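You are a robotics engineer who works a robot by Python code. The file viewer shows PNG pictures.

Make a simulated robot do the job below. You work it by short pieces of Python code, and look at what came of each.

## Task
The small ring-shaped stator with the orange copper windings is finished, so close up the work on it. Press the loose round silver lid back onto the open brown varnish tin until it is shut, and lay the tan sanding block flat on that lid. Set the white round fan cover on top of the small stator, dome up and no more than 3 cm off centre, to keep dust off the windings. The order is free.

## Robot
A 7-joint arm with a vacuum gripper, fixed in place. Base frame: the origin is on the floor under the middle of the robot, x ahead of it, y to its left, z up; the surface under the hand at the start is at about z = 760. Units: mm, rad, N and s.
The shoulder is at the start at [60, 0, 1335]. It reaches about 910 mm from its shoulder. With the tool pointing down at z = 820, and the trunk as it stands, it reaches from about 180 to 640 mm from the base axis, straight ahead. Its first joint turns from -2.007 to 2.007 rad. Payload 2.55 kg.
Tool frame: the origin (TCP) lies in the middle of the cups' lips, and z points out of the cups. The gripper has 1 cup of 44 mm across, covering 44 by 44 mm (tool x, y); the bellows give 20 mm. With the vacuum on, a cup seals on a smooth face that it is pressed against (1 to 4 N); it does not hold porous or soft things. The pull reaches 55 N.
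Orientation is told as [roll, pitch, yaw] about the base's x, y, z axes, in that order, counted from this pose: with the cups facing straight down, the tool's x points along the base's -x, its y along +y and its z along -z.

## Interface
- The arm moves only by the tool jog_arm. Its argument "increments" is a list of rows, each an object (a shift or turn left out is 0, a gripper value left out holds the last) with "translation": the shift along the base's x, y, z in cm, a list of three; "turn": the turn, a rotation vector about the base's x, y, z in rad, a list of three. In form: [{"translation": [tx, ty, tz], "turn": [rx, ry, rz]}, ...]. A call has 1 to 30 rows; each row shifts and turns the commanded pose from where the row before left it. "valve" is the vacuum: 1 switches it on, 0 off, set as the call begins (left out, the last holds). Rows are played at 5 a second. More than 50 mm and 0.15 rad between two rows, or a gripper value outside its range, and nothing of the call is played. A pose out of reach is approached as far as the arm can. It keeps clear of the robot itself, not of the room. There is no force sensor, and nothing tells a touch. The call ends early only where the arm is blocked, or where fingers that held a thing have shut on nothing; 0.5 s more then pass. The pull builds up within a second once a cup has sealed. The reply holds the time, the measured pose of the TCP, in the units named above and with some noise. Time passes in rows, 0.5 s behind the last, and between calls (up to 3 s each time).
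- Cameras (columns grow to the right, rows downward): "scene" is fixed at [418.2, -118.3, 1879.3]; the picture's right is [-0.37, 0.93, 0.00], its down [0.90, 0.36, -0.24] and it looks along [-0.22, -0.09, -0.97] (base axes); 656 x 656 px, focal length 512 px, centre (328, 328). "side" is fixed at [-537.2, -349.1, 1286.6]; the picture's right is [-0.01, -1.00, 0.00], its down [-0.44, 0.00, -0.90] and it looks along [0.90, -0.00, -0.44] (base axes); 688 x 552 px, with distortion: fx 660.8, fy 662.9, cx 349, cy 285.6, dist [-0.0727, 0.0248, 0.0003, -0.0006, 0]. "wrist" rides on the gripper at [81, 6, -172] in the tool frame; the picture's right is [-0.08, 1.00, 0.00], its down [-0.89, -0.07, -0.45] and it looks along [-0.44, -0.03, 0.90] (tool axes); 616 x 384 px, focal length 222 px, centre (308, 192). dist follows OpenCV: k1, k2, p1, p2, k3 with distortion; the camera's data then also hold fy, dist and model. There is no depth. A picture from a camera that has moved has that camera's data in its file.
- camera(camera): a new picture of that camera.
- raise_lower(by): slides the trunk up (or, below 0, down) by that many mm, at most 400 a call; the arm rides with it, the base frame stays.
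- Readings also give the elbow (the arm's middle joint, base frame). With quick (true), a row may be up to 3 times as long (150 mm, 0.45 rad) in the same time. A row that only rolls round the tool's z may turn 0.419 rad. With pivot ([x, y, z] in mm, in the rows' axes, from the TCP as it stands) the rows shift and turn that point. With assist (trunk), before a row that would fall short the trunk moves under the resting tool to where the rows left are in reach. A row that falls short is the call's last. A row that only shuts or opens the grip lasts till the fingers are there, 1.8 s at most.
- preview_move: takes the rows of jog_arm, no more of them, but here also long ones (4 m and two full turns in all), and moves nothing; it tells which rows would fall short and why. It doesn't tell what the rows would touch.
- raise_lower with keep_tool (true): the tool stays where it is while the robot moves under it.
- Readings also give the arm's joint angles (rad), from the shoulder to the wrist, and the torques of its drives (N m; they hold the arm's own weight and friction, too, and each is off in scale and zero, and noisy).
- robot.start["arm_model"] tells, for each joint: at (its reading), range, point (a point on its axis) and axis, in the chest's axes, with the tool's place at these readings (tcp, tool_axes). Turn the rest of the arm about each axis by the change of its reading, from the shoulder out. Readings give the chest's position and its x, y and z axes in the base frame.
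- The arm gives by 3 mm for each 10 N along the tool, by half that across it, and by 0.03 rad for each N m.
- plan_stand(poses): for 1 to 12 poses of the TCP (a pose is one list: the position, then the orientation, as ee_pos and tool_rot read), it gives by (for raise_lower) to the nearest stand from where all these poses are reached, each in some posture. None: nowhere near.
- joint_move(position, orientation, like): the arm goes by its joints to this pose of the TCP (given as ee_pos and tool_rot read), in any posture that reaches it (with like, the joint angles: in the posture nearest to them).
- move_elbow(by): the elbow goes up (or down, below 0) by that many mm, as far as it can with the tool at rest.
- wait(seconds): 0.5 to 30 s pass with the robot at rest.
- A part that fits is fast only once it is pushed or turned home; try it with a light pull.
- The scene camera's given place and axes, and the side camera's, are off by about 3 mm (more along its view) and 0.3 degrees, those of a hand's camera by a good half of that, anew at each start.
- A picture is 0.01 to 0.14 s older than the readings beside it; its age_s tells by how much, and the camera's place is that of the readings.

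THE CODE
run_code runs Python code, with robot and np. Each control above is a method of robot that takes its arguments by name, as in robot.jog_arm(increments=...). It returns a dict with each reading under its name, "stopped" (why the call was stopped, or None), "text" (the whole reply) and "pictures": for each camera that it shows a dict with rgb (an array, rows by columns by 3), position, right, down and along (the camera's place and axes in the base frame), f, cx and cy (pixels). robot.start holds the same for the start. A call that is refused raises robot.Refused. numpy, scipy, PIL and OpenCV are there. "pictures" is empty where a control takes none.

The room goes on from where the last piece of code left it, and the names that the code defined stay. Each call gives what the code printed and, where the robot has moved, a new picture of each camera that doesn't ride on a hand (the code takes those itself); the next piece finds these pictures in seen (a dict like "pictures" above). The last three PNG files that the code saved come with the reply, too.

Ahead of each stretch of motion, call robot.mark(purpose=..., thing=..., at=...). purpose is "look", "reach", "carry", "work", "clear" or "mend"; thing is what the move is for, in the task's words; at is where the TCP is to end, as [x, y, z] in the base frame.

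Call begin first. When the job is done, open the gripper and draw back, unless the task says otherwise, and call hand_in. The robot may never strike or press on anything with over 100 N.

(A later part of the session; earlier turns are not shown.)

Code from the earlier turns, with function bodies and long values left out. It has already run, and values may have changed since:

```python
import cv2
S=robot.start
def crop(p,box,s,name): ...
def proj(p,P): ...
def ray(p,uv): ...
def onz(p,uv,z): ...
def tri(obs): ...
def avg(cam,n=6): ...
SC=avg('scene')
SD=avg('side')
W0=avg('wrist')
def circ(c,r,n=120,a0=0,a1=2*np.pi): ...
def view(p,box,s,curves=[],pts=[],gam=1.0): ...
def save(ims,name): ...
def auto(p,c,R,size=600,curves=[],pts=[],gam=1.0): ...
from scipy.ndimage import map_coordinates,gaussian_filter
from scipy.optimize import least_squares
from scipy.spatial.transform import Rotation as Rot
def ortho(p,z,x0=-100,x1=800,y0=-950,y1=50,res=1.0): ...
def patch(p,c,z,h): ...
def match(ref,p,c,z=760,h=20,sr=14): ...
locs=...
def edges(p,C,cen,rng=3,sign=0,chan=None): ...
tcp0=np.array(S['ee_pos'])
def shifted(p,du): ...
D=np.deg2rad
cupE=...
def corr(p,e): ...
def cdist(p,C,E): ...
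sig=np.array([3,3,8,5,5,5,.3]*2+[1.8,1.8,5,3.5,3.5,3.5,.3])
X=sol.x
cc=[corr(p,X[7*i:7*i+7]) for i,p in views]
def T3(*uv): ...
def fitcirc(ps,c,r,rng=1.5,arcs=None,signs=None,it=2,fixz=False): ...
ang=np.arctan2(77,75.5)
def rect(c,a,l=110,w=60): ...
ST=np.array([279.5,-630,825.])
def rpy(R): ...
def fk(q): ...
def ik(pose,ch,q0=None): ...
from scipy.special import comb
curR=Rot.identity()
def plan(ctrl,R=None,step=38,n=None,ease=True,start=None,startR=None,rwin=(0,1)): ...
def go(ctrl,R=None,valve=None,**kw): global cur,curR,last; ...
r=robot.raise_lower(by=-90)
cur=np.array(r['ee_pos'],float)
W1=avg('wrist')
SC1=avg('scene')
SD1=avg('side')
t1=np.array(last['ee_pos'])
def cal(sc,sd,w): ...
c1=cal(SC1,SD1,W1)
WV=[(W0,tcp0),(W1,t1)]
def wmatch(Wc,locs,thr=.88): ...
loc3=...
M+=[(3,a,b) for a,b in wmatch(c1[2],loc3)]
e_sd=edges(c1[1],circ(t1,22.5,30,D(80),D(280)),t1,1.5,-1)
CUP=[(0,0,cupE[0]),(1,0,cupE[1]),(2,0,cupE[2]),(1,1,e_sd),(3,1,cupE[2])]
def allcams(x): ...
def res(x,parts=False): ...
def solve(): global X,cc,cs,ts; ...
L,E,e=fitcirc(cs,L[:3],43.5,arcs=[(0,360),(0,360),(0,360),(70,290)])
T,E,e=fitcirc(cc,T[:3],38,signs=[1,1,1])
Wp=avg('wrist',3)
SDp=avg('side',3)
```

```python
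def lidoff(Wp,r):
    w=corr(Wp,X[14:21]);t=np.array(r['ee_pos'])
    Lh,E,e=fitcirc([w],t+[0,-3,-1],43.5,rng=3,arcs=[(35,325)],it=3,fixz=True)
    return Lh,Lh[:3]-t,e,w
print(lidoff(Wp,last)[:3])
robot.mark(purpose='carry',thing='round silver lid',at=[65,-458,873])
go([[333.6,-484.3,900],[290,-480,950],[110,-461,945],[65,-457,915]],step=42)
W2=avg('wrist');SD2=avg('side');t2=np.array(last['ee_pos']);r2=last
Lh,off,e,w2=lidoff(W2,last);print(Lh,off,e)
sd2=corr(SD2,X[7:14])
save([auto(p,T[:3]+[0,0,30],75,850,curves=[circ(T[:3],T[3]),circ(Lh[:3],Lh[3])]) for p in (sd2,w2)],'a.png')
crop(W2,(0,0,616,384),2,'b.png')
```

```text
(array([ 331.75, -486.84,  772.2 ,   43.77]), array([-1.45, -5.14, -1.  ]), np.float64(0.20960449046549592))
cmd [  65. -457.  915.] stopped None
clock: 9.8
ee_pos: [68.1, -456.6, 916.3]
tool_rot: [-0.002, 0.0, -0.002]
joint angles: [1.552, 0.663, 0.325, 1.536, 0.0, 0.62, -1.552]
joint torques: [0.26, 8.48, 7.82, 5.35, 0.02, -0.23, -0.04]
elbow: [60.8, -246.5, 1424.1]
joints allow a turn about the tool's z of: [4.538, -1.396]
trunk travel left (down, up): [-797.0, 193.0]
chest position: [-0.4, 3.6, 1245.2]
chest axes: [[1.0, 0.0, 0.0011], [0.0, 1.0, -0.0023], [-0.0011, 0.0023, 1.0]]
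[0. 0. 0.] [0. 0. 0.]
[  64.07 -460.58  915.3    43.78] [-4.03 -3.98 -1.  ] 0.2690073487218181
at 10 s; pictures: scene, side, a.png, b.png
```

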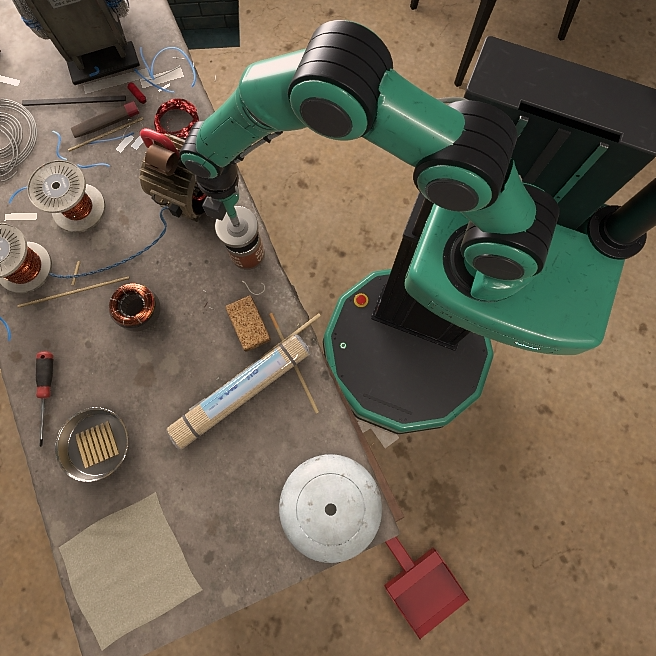

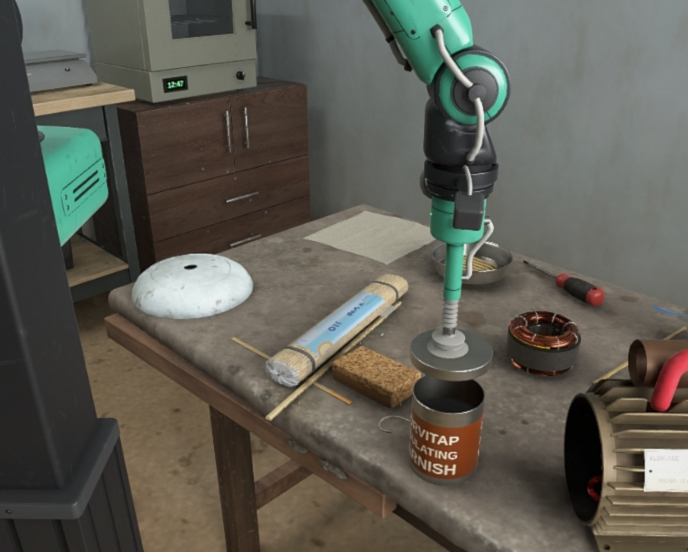

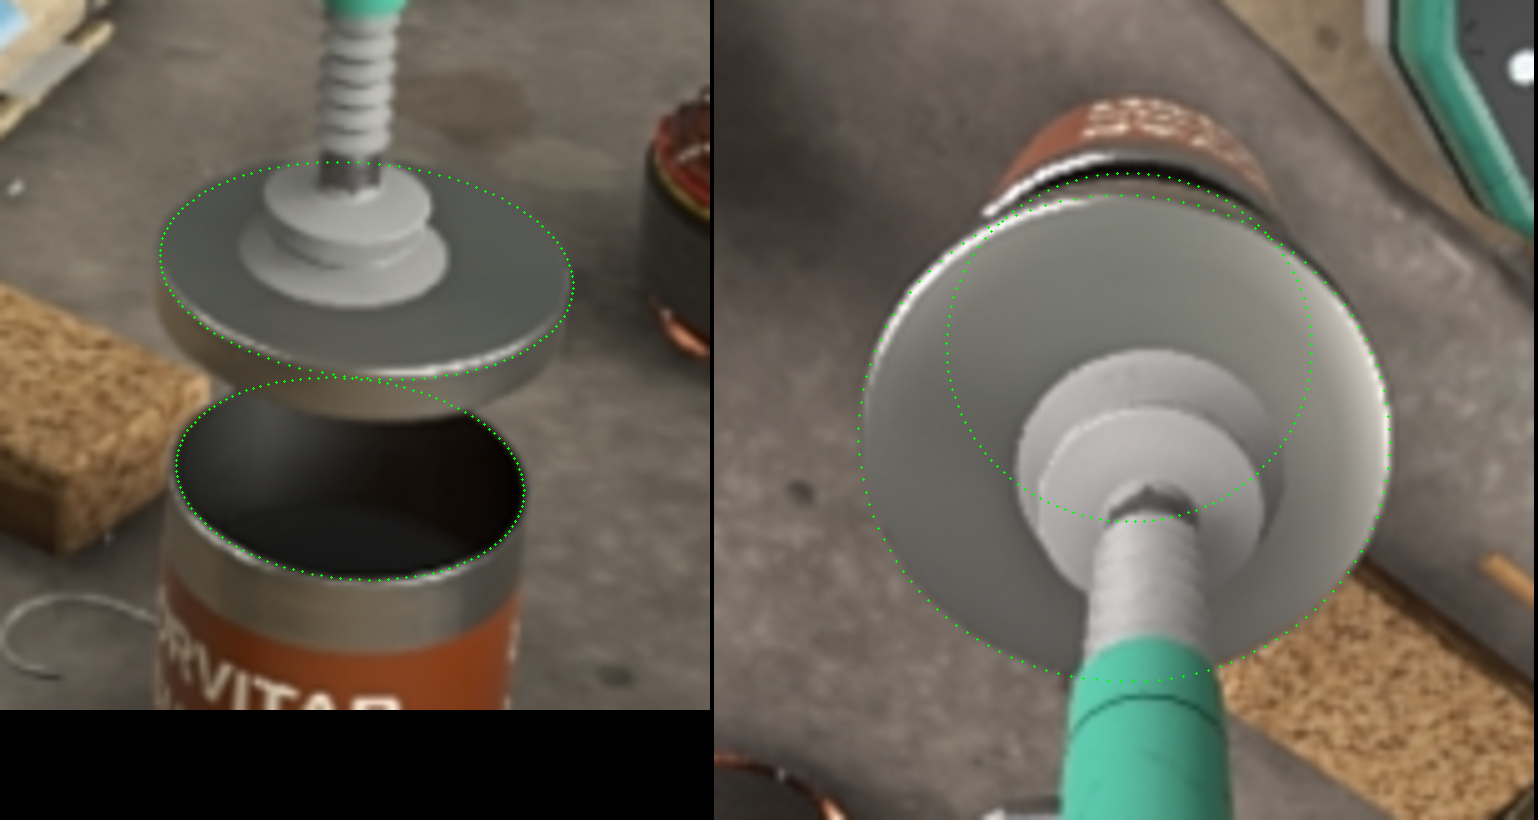

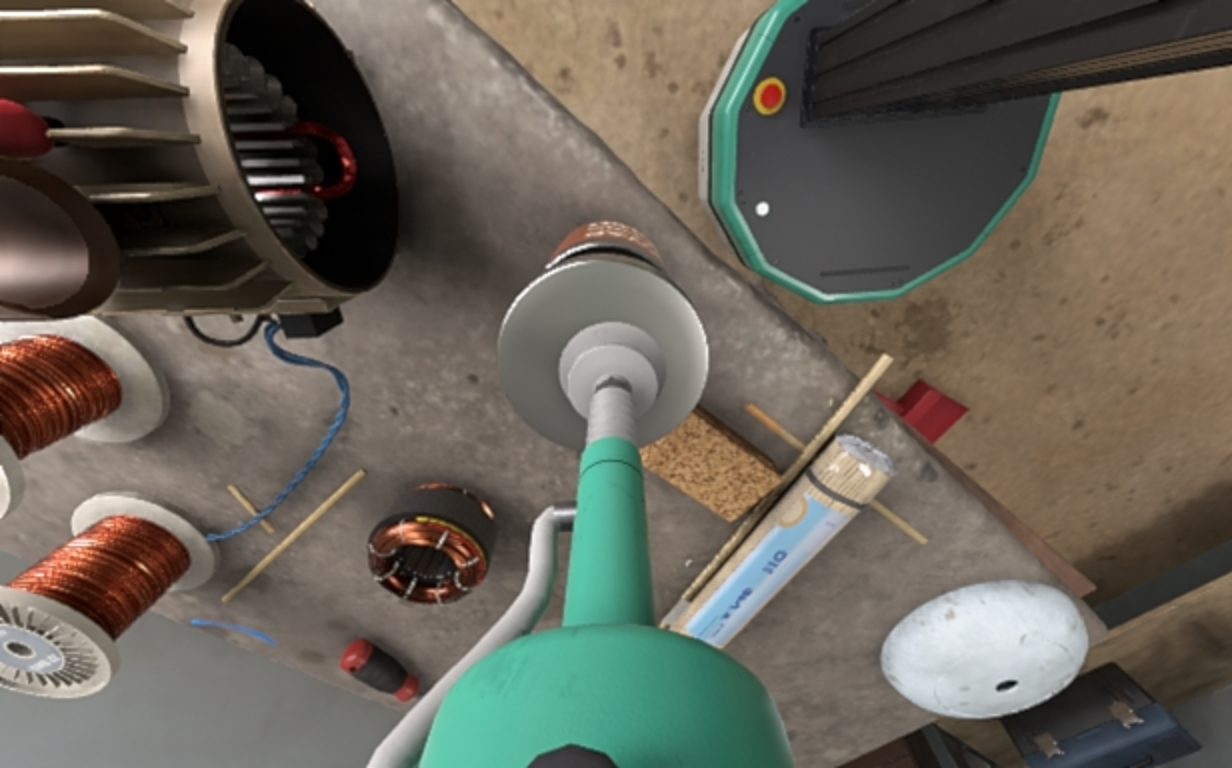

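```python
r=robot.camera(camera='wrist');print(r['text'],r.keys())
W2b=avg('wrist');SD2b=avg('side');SC2b=avg('scene')
print(W2b['position'],W2['position'],W2b['along'],W2['along'])
print(lidoff(W2b,r2)[:3])
WV.append((W2,t2))
M+=[(4,a,b) for a,b in wmatch(w2,loc3+[(130,-500),(0,-520),(60,-390),(170,-480)])]
CUP+=[(4,2,cupE[2]),(1,2,edges(sd2,circ(t2,22.5,30,D(80),D(280)),t2,2,-1))]
solve()
T,E,e=fitcirc(cc,T[:3],38,signs=[1,1,1]);print('tin',T,e)
sd2=corr(SD2b,X[7:14]);sc2=corr(SC2b,X[:7])
Lh,E,e=fitcirc([sc2,sd2,cs[4]],Lh[:3],43.7,arcs=[(-80,170),(0,360),(35,325)]);print('lid',Lh,e,ts[2])
save([auto(p,T[:3]+[0,0,30],75,650,curves=[circ(T[:3],T[3]),circ(Lh[:3],Lh[3])]) for p in (sc2,sd2,cs[4])],'a.png')
```

```text
taken dict_keys(['stopped', 'text', 'taken', 'pictures'])
[0. 0. 0.] [0. 0. 0.]
[ -14.8 -450.  1088. ] [ -14.8 -450.  1088. ] [ 0.45 -0.04 -0.89] [ 0.45 -0.04 -0.89]
(array([  64.06, -460.56,  915.3 ,   43.77]), array([-4.04, -3.96, -1.  ]), np.float64(0.24395603824017734))
[ 478. -840.] [-3.69  1.35] 0.95717835
[ 162. -790.] [-2.81  1.05] 0.9666017
[ 460. -250.] [-3.03  0.07] 0.98226196
[ 370. -790.] [-3.17  1.05] 0.9704653
[ 580. -250.] [-3.16 -0.01] 0.9083417
[ 230. -565.] [-2.71  0.5 ] 0.899875
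[ 420. -750.] [-3.29  0.64] 0.88821477
[ 390. -230.] [-2.66 -0.27] 0.9822202
[ 100. -620.] [-2.56  0.72] 0.94026226
[ 190. -620.] [-2.69  0.48] 0.93812567
[[ 2.07 -1.53 -7.86 -4.28 -1.17  3.88 -0.01]
 [-1.11  0.   -1.34 -0.78 -1.04 -0.43  0.01]
 [ 0.72  0.63  5.74 -1.89  2.84 -0.91  0.02]]
[760.02  22.58   0.16]
[[-0.03  0.04  1.07  0.68 -0.62  1.  ]
 [-0.65 -0.02 -0.42  0.67  1.73 -0.63]
 [ 0.81 -0.06 -0.32 -1.07 -1.34  0.09]]
[np.float64(0.09754905084924446), np.float64(0.698593218719791)]
tin [  64.58 -461.08  860.53   38.3 ] 0.19802992250412524
lid [  65.28 -460.61  915.21   43.84] 0.2576089888031091 [  68.91 -456.66  915.98]
at 10 s; pictures: a.png
```

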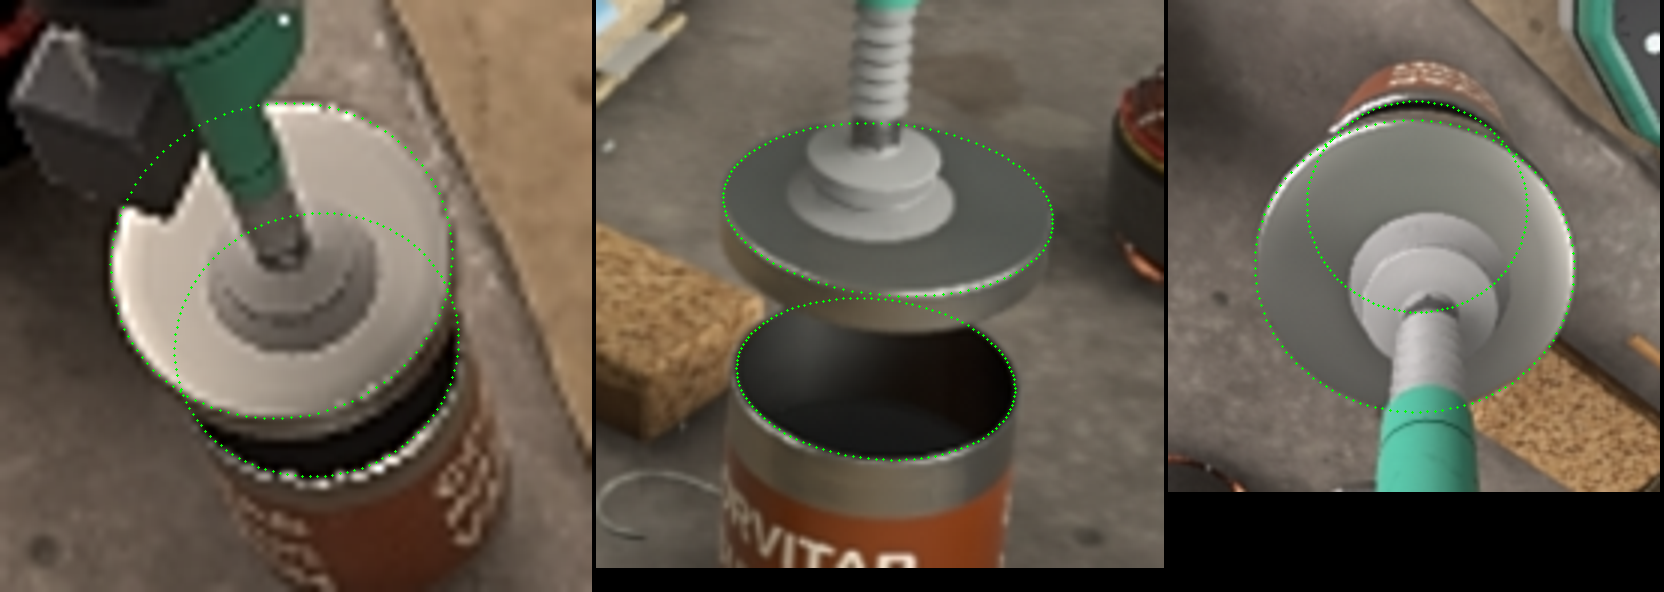

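```python
robot.mark(purpose='carry',thing='round silver lid',at=[68,-457,874])
go([cur+[-.7,-.5,-15],cur+[-.7,-.5,-42]],n=5)
def lidcheck(name='a.png'):
    W=avg('wrist',4);sd=corr(avg('side',4),X[7:14]);sc=corr(avg('scene',4),X[:7])
    l,off,e,w=lidoff(W,last);print('wrist',l,off,e)
    l2,E,e=fitcirc([sc,sd],l[:3],43.7,arcs=[(-80,170),(0,360)]);print('fixed cams',l2,e)
    save([auto(p,T[:3]-[0,0,10],80,700,curves=[circ([T[0],T[1],760],40),circ(l2[:3],l2[3],60)]) for p in (sc,sd,w)],name)
    return sc,sd,w
c3=lidcheck()
```

```text
cmd [  64.3 -457.5  873. ] stopped None
clock: 11.2
ee_pos: [66.0, -455.8, 872.4]
tool_rot: [-0.002, -0.002, -0.002]
joint angles: [1.557, 0.761, 0.353, 1.482, 0.0, 0.548, -1.557]
joint torques: [0.06, 8.08, 7.23, 5.01, -0.13, -0.17, 0.06]
elbow: [63.1, -266.7, 1394.9]
joints allow a turn about the tool's z of: [4.538, -1.396]
trunk travel left (down, up): [-797.0, 193.0]
chest position: [-0.5, 3.6, 1245.2]
chest axes: [[1.0, 0.0, 0.0012], [0.0, 1.0, -0.0023], [-0.0012, 0.0023, 1.0]]
[0. 0. 0.] [0. 0. 0.]
wrist [  64.27 -460.96  871.4    43.96] [-1.73 -5.16 -1.  ] 0.23110107368820065
fixed cams [  63.41 -461.2   871.92   43.86] 0.22826879649550372
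at 11 s; pictures: scene, side, a.png
```

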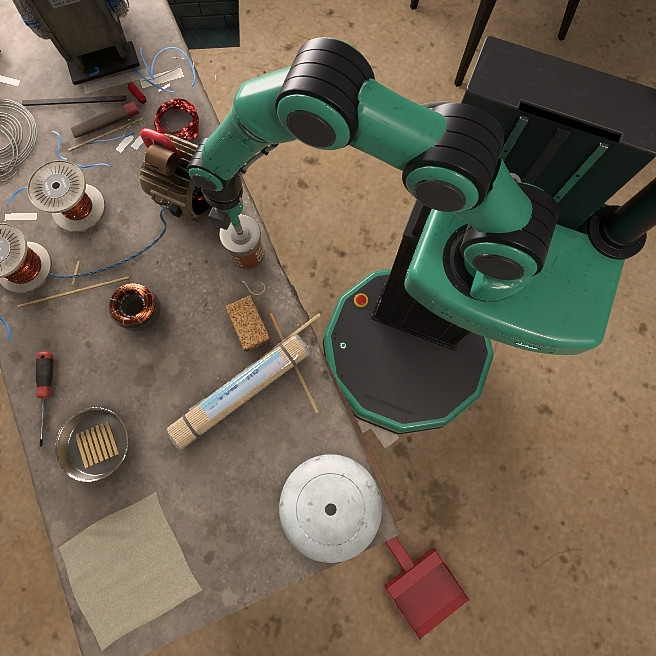

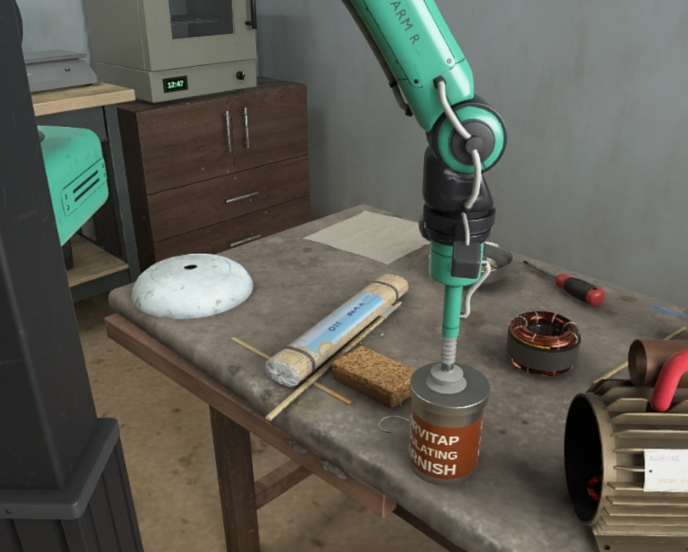

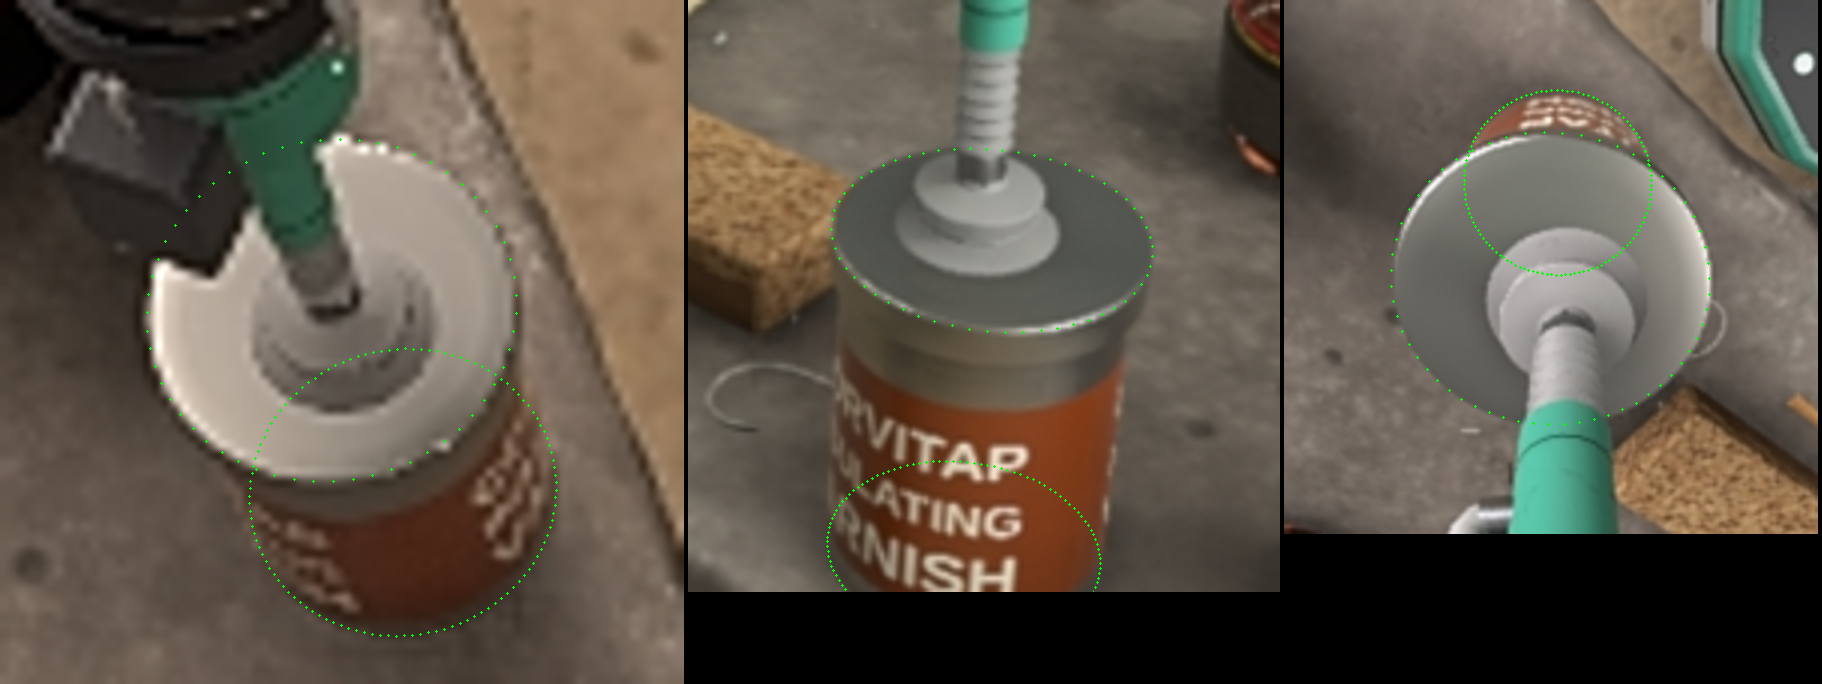

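```python
tq0=np.array(last['joint torques'])
robot.mark(purpose='work',thing='round silver lid',at=[66.5,-456,852])
go([cur+[.6,0,-4],cur+[.6,0,-20]],n=5)
print('F',(last['joint torques'][1]-tq0[1])/.457)
c3=lidcheck()
```

```text
cmd [  64.9 -457.5  853. ] stopped None
clock: 12.5
ee_pos: [65.2, -457.0, 861.7]
tool_rot: [-0.002, -0.002, -0.002]
joint angles: [1.557, 0.801, 0.353, 1.449, 0.0, 0.545, -1.557]
joint torques: [0.34, 14.37, 9.74, 4.35, -0.37, -1.58, 0.0]
elbow: [63.3, -269.0, 1386.1]
joints allow a turn about the tool's z of: [4.538, -1.396]
trunk travel left (down, up): [-797.0, 193.0]
chest position: [-2.1, 5.9, 1244.7]
chest axes: [[1.0, 0.0002, 0.0012], [-0.0002, 1.0, -0.0054], [-0.0012, 0.0054, 1.0]]
F 13.763676148796497
[0. 0. 0.] [0. 0. 0.]
wrist [  64.85 -462.27  860.7    44.25] [-0.35 -5.27 -1.  ] 0.1631087133195089
fixed cams [  63.81 -461.57  862.65   43.94] 0.25138629200491774
at 12 s; pictures: scene, side, a.png
```

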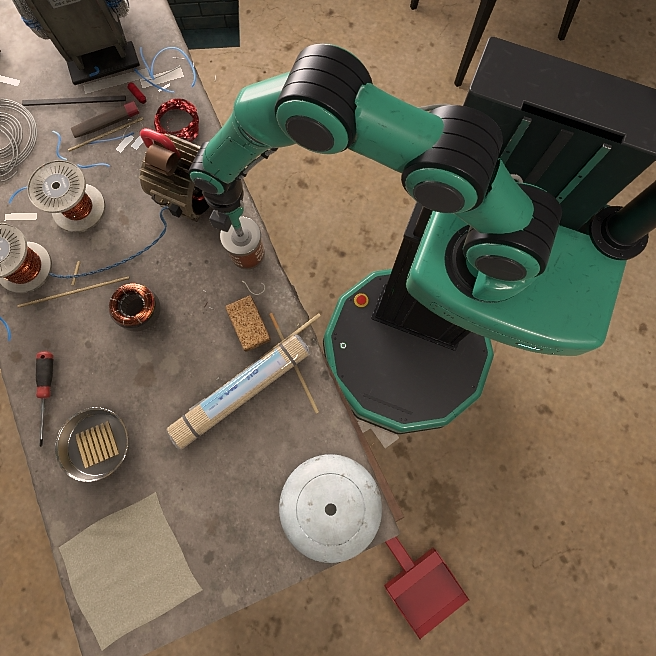

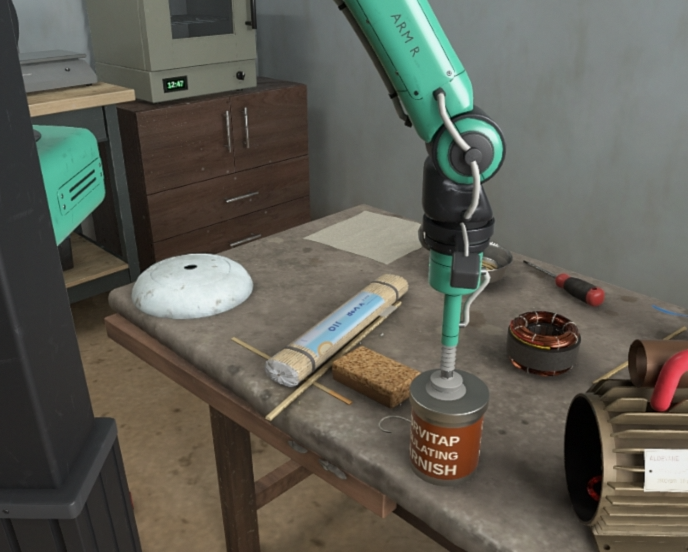

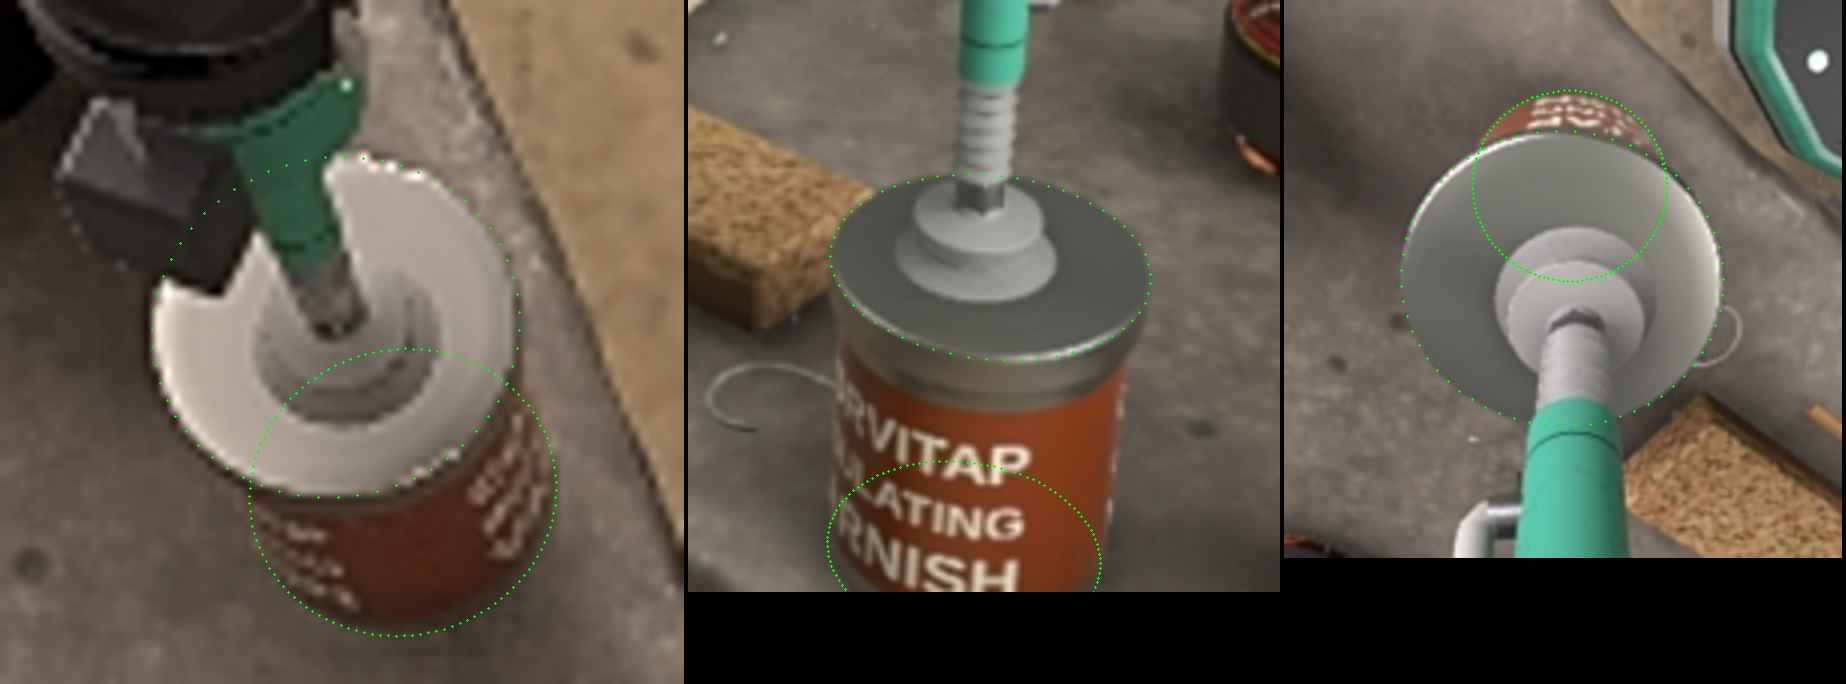

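```python
def force(r,tq0):
    q=np.array(r['joint angles']);J=np.array([(fk(q+1e-4*np.eye(7)[i])[0]-fk(q)[0])/1e-4/1000 for i in range(7)])
    return np.linalg.lstsq(J,-(np.array(r['joint torques'])-tq0),rcond=None)[0]
print(force(last,tq0))
robot.mark(purpose='work',thing='round silver lid',at=[65.5,-456.5,861])
go([cur+[0,1.2,-7]],n=3)
print('F',force(last,tq0))
c4=lidcheck()
```

```text
[ 0.6   7.61 19.06]
cmd [  64.9 -456.3  846. ] stopped None
clock: 13.5
ee_pos: [66.5, -457.6, 858.2]
tool_rot: [-0.004, 0.0, -0.002]
joint angles: [1.555, 0.81, 0.354, 1.443, -0.002, 0.538, -1.553]
joint torques: [-0.13, 16.11, 11.05, 5.15, -0.05, -1.88, -0.06]
elbow: [62.7, -272.0, 1382.1]
joints allow a turn about the tool's z of: [4.538, -1.396]
trunk travel left (down, up): [-797.0, 193.0]
chest position: [-2.5, 6.3, 1244.4]
chest axes: [[1.0, -0.0001, 0.0015], [0.0001, 1.0, -0.0058], [-0.0015, 0.0058, 1.0]]
F [-0.53  7.89 23.26]
[0. 0. 0.] [0. 0. 0.]
wrist [  66.9  -462.28  857.2    45.25] [ 0.4  -4.68 -1.  ] 0.20089905846743272
fixed cams [  64.29 -461.97  861.44   43.51] 0.1683012262278196
at 13 s; pictures: scene, side, a.png
```

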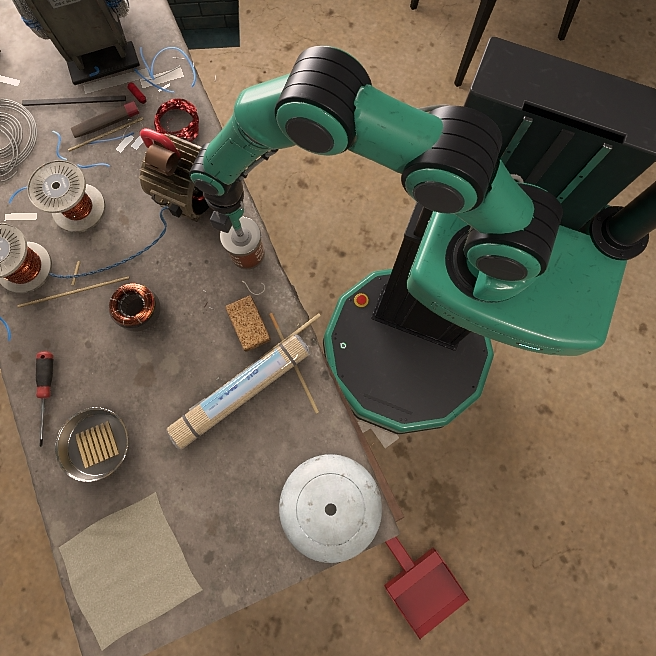

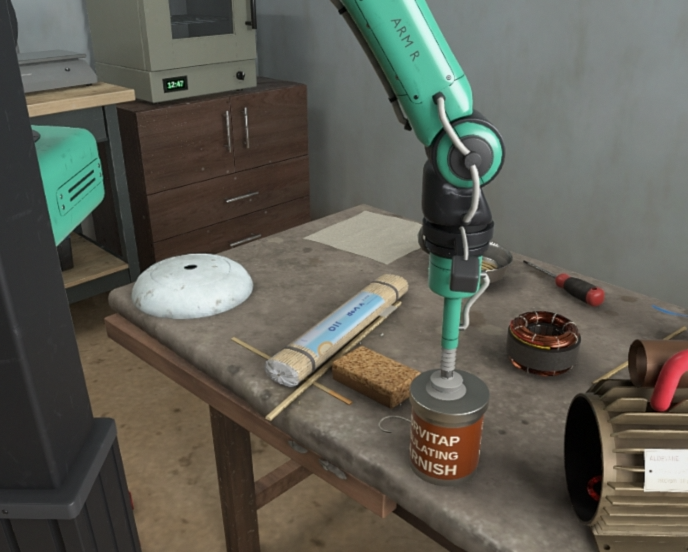

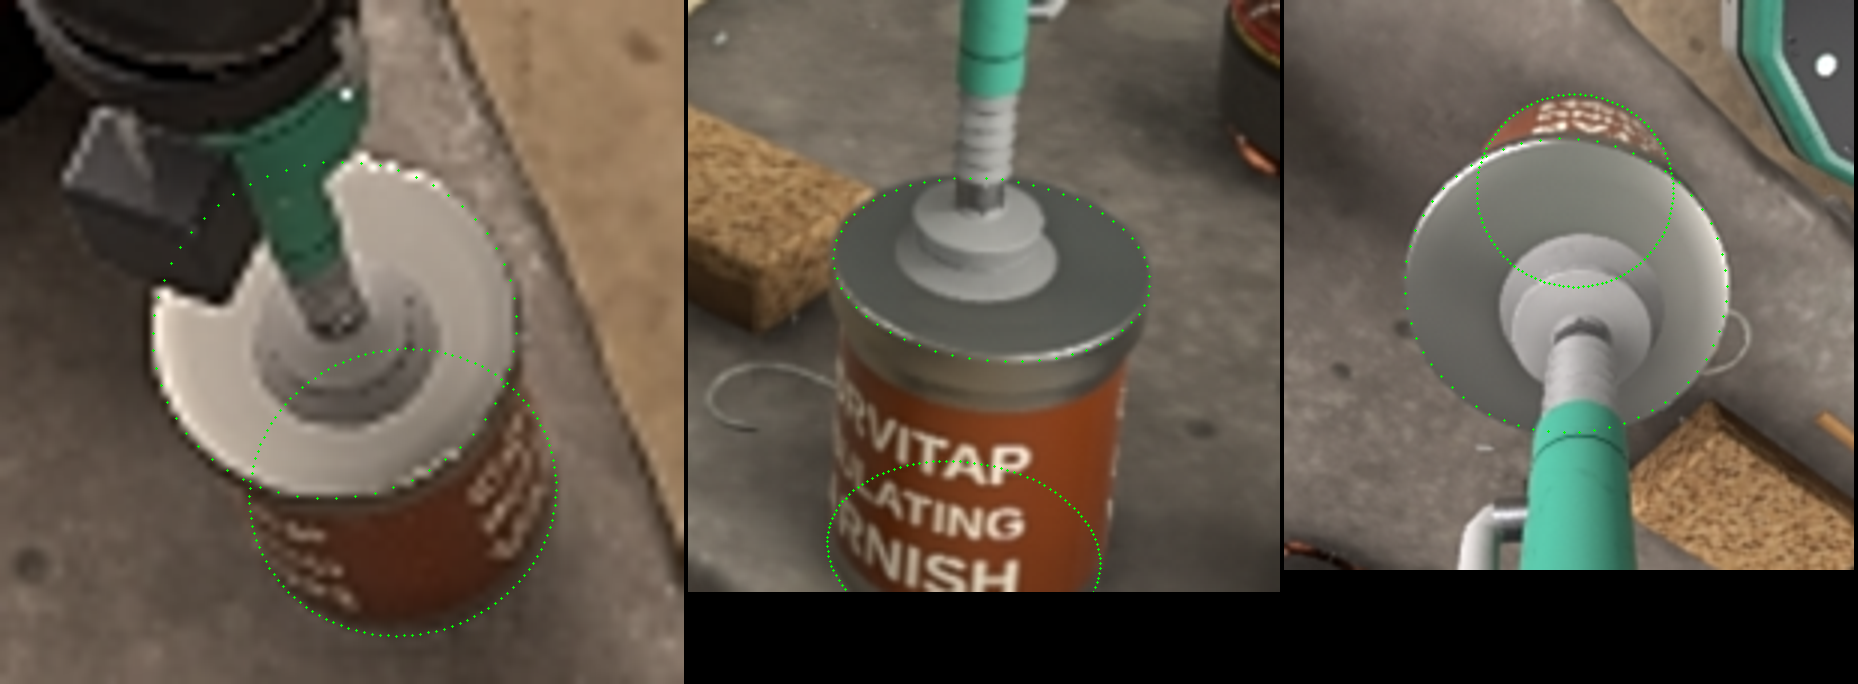

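```python
robot.mark(purpose='work',thing='round silver lid',at=[66,-456.5,867])
go([[64.9,-457.7,867.5]],n=4)
print('F',force(last,tq0))
c5=lidcheck()
def shiftpx(a,b,box):
    x0,y0,x1,y1=box;A=a['rgb'].mean(2).astype(np.float32);B_=b['rgb'].mean(2).astype(np.float32)
    up=lambda I:cv2.resize(I,None,fx=8,fy=8,interpolation=cv2.INTER_CUBIC)
    R=cv2.matchTemplate(up(B_[y0-8:y1+8,x0-8:x1+8]),up(A[y0:y1,x0:x1]),cv2.TM_CCOEFF_NORMED)
    i,j=np.unravel_index(R.argmax(),R.shape);return (j-64)/8,(i-64)/8,R.max()
print('label shift',shiftpx(c4[1],c5[1],(418,432,462,474)),'lid edge',shiftpx(c4[1],c5[1],(436,407,476,422)))
```

```text
cmd [  64.9 -457.7  867.5] stopped None
clock: 14.5
ee_pos: [65.3, -458.4, 867.4]
tool_rot: [-0.002, -0.002, -0.002]
joint angles: [1.555, 0.773, 0.354, 1.47, 0.0, 0.546, -1.557]
joint torques: [0.16, 7.21, 6.5, 4.34, -0.11, -0.08, 0.0]
elbow: [65.4, -265.5, 1392.8]
joints allow a turn about the tool's z of: [4.538, -1.396]
trunk travel left (down, up): [-797.0, 193.0]
chest position: [-1.8, 3.6, 1245.0]
chest axes: [[1.0, 0.0, 0.0012], [0.0, 1.0, -0.0023], [-0.0012, 0.0023, 1.0]]
F [ 0.18  0.35 -1.69]
[0. 0. 0.] [0. 0. 0.]
wrist [  66.33 -463.7   866.4    45.52] [ 1.03 -5.3  -1.  ] 0.2342598921659148
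fixed cams [  63.97 -462.88  870.06   43.36] 0.2746928134935226
label shift (np.float64(0.625), np.float64(-7.375), np.float32(0.97901994)) lid edge (np.float64(0.5), np.float64(-7.875), np.float32(0.95698637))
at 15 s; pictures: scene, side, a.png
```

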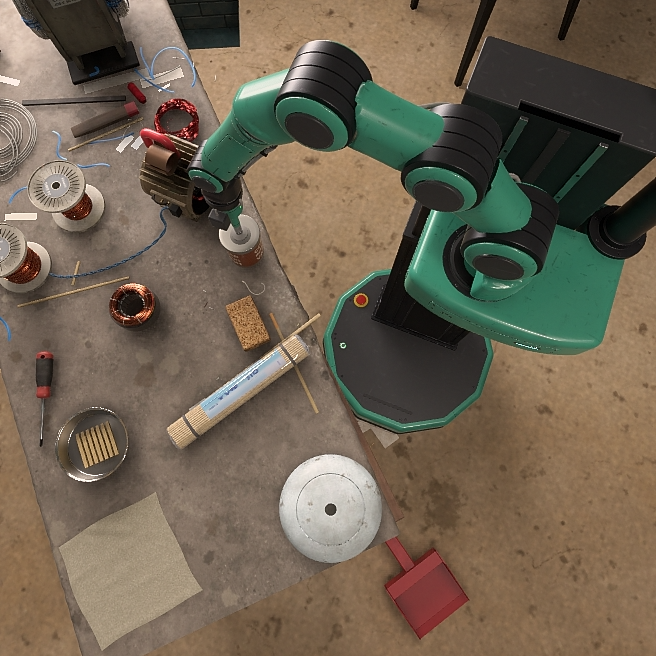

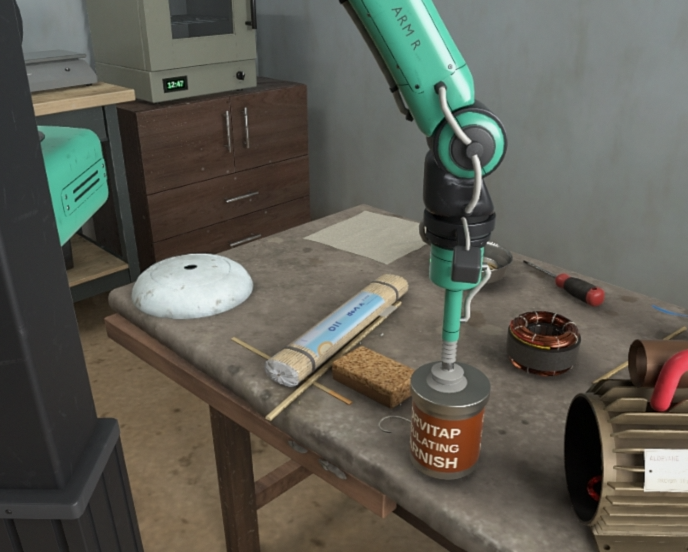

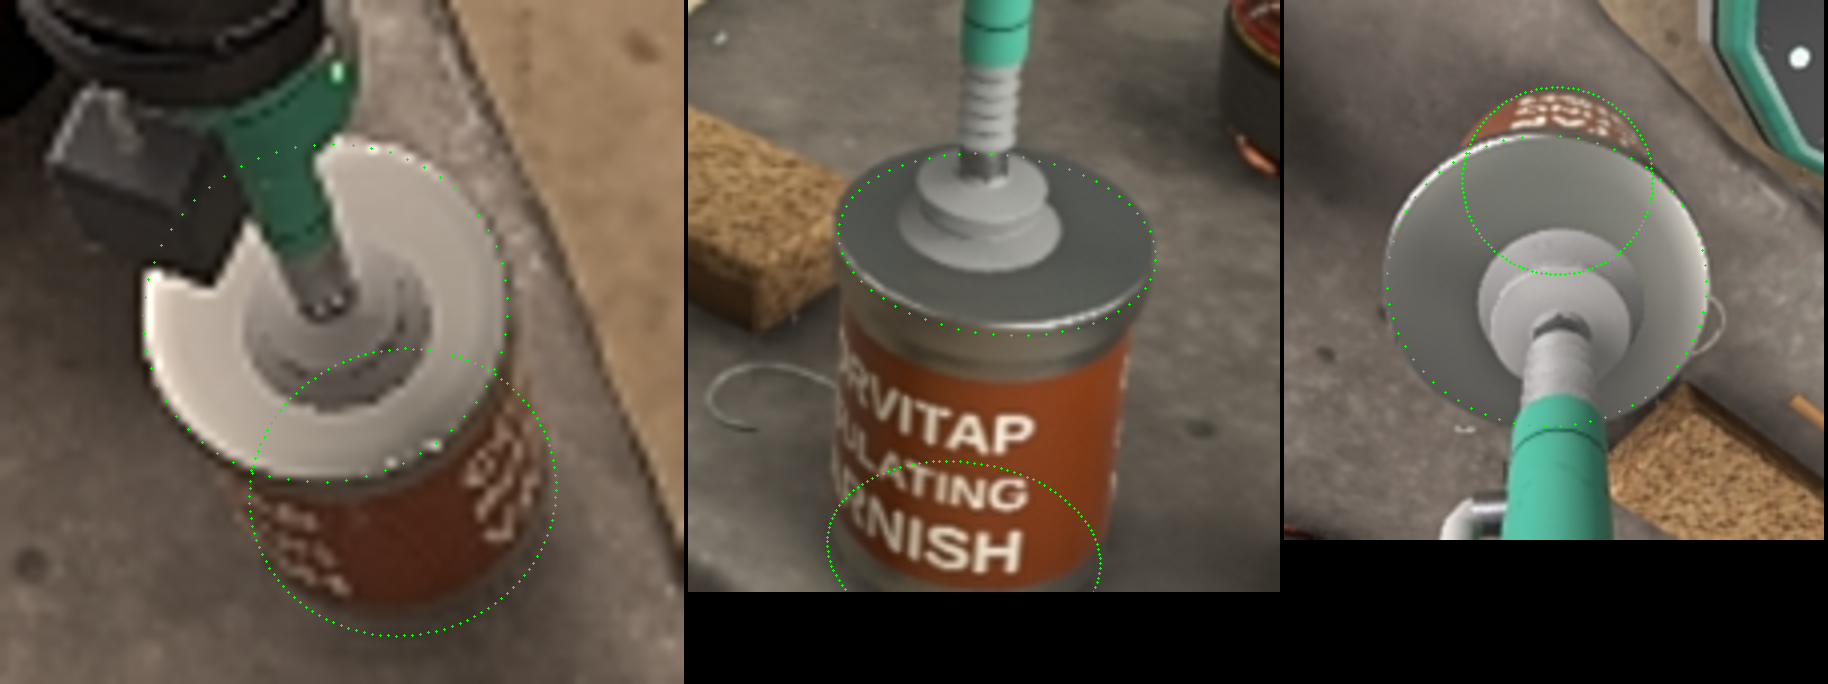

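```python
robot.mark(purpose='work',thing='round silver lid',at=[65.5,-458,856.5])
go([[64.9,-457.0,856.3]],n=3)
print('F',force(last,tq0))
sd=corr(avg('side',3),X[7:14]);sh=shiftpx(c4[1],sd,(418,432,462,474));print(sh)
if abs(sh[1])<.7:
    robot.mark(purpose='clear',thing='round silver lid',at=[65.5,-458,890])
    go([cur+[0,0,0.5]],valve=0,n=2)
sd=corr(avg('side',3),X[7:14]);print(shiftpx(c4[1],sd,(418,432,462,474)))
# block top height and centre from texture / outline
for z in np.arange(784,793,1.):
    a=ortho(cs[0],z,205,255,-400,-365).mean(2);b=ortho(cs[3],z,205,255,-400,-365).mean(2);c=ortho(cs[1],z,205,255,-400,-365).mean(2)
    a,b,c=[gaussian_filter(i,1)-gaussian_filter(i,4) for i in(a,b,c)]
    print(z,np.corrcoef(a[12:].ravel(),b[12:].ravel())[0,1],np.corrcoef(a.ravel(),c.ravel())[0,1])
B=np.array([221,-387.5,788.])
save([auto(p,B,80,curves=[rect(B,ang,110,60),rect(B-[0,0,28],ang,110,60)]) for p in (cs[0],cs[1],cs[4])],'a.png')
```

```text
cmd [  64.9 -457.   856.3] stopped None
clock: 15.5
ee_pos: [65.9, -458.8, 858.5]
tool_rot: [-0.004, 0.0, 0.0]
joint angles: [1.557, 0.796, 0.361, 1.456, -0.002, 0.529, -1.555]
joint torques: [0.29, 9.11, 7.6, 4.81, 0.07, -0.13, -0.1]
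elbow: [63.8, -270.9, 1382.8]
joints allow a turn about the tool's z of: [4.538, -1.396]
trunk travel left (down, up): [-797.0, 193.0]
chest position: [-2.0, 4.1, 1245.3]
chest axes: [[1.0, 0.0, 0.0013], [0.0001, 1.0, -0.0026], [-0.0013, 0.0026, 1.0]]
F [0.33 1.03 2.79]
(np.float64(0.5), np.float64(0.375), np.float32(0.9854157))
cmd [  64.9 -457.   856.8] stopped None
clock: 16.4
ee_pos: [65.4, -458.2, 856.5]
tool_rot: [-0.002, -0.001, 0.0]
joint angles: [1.559, 0.787, 0.365, 1.466, 0.002, 0.52, -1.56]
joint torques: [-0.21, -10.76, -5.88, -2.96, 0.06, -0.07, -0.11]
elbow: [62.6, -269.7, 1386.9]
joints allow a turn about the tool's z of: [4.538, -1.396]
trunk travel left (down, up): [-797.0, 193.0]
chest position: [-1.6, -1.0, 1244.0]
chest axes: [[1.0, 0.0, 0.0008], [0.0, 1.0, 0.0006], [-0.0008, -0.0006, 1.0]]
(np.float64(0.5), np.float64(0.375), np.float32(0.9851381))
784.0 -0.02575620487549099 -0.03534099027342094
785.0 0.045882834059167245 -0.11997947954756973
786.0 0.1792396408809555 -0.16509713209097712
787.0 0.3762113005861453 -0.17330354691098018
788.0 0.6087399121806091 -0.0047491833939043515
789.0 0.81377512693298 0.4427652786666564
790.0 0.9058860893484374 0.8355557772364915
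791.0 0.8383297393430894 0.7068374997062701
792.0 0.6390909621463795 0.20821440118263684
at 16 s; pictures: scene, side, a.png
```

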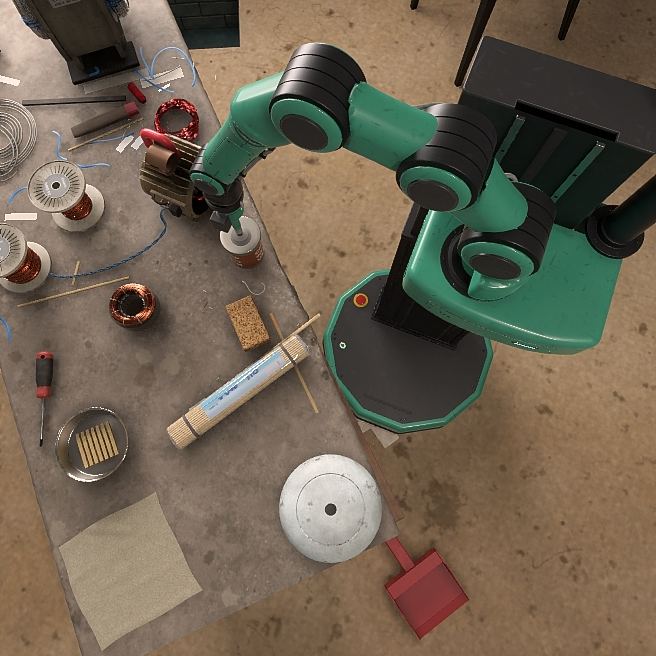

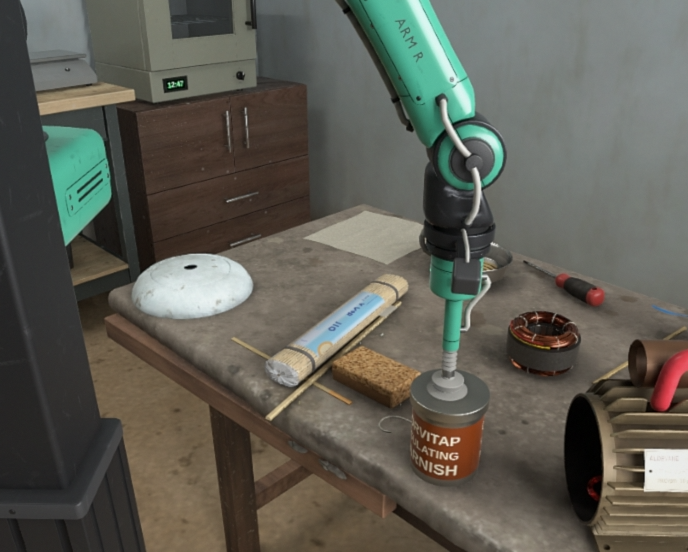

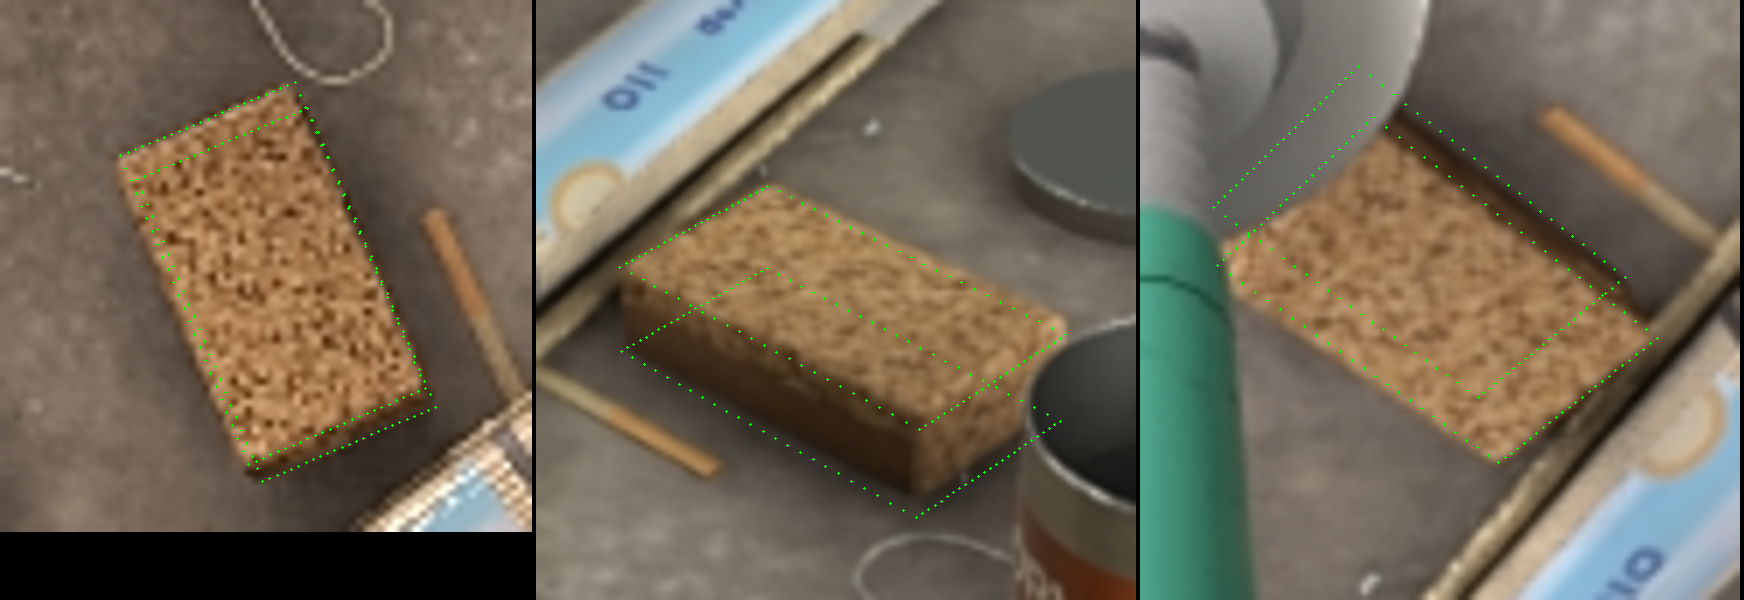

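```python
robot.mark(purpose='reach',thing='tan sanding block',at=[222,-388,786])
ctrl=[[64.9,-457,925],[110,-437,925],[221.5,-387.2,905],[221.5,-387.2,860],[221.5,-387.2,805]]
print(plan(ctrl,step=36)[1])
go(ctrl,step=36)
W3=avg('wrist',3);w3=corr(W3,X[14:21]);B=np.array([222,-388,790.2])
save([auto(w3,B,90,900,curves=[rect(B,ang,110,60)])],'a.png')
```

```text
[[  64.9  -457.    856.8 ]
 [  66.   -456.51  871.88]
 [  74.14 -452.9   892.62]
 [  96.19 -443.08  907.  ]
 [ 125.61 -429.98  909.32]
 [ 156.38 -416.26  903.02]
 [ 185.08 -403.46  889.37]
 [ 207.36 -393.51  868.3 ]
 [ 218.62 -388.49  842.74]
 [ 221.31 -387.28  820.14]
 [ 221.5  -387.2   805.  ]]
cmd [ 221.5 -387.2  805. ] stopped None
clock: 18.9
ee_pos: [224.7, -392.0, 806.6]
tool_rot: [0.0, -0.001, 0.0]
joint angles: [1.175, 0.827, 0.45, 1.494, -0.002, 0.367, -1.175]
joint torques: [0.44, -11.81, -5.57, -2.25, 0.0, -0.22, -0.11]
elbow: [166.0, -256.0, 1362.2]
joints allow a turn about the tool's z of: [4.189, -1.745]
trunk travel left (down, up): [-797.0, 193.0]
chest position: [0.9, -0.9, 1245.1]
chest axes: [[1.0, 0.0, -0.0001], [0.0, 1.0, 0.0008], [0.0001, -0.0008, 1.0]]
[0. 0. 0.] [0. 0. 0.]
at 19 s; pictures: scene, side, a.png
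```

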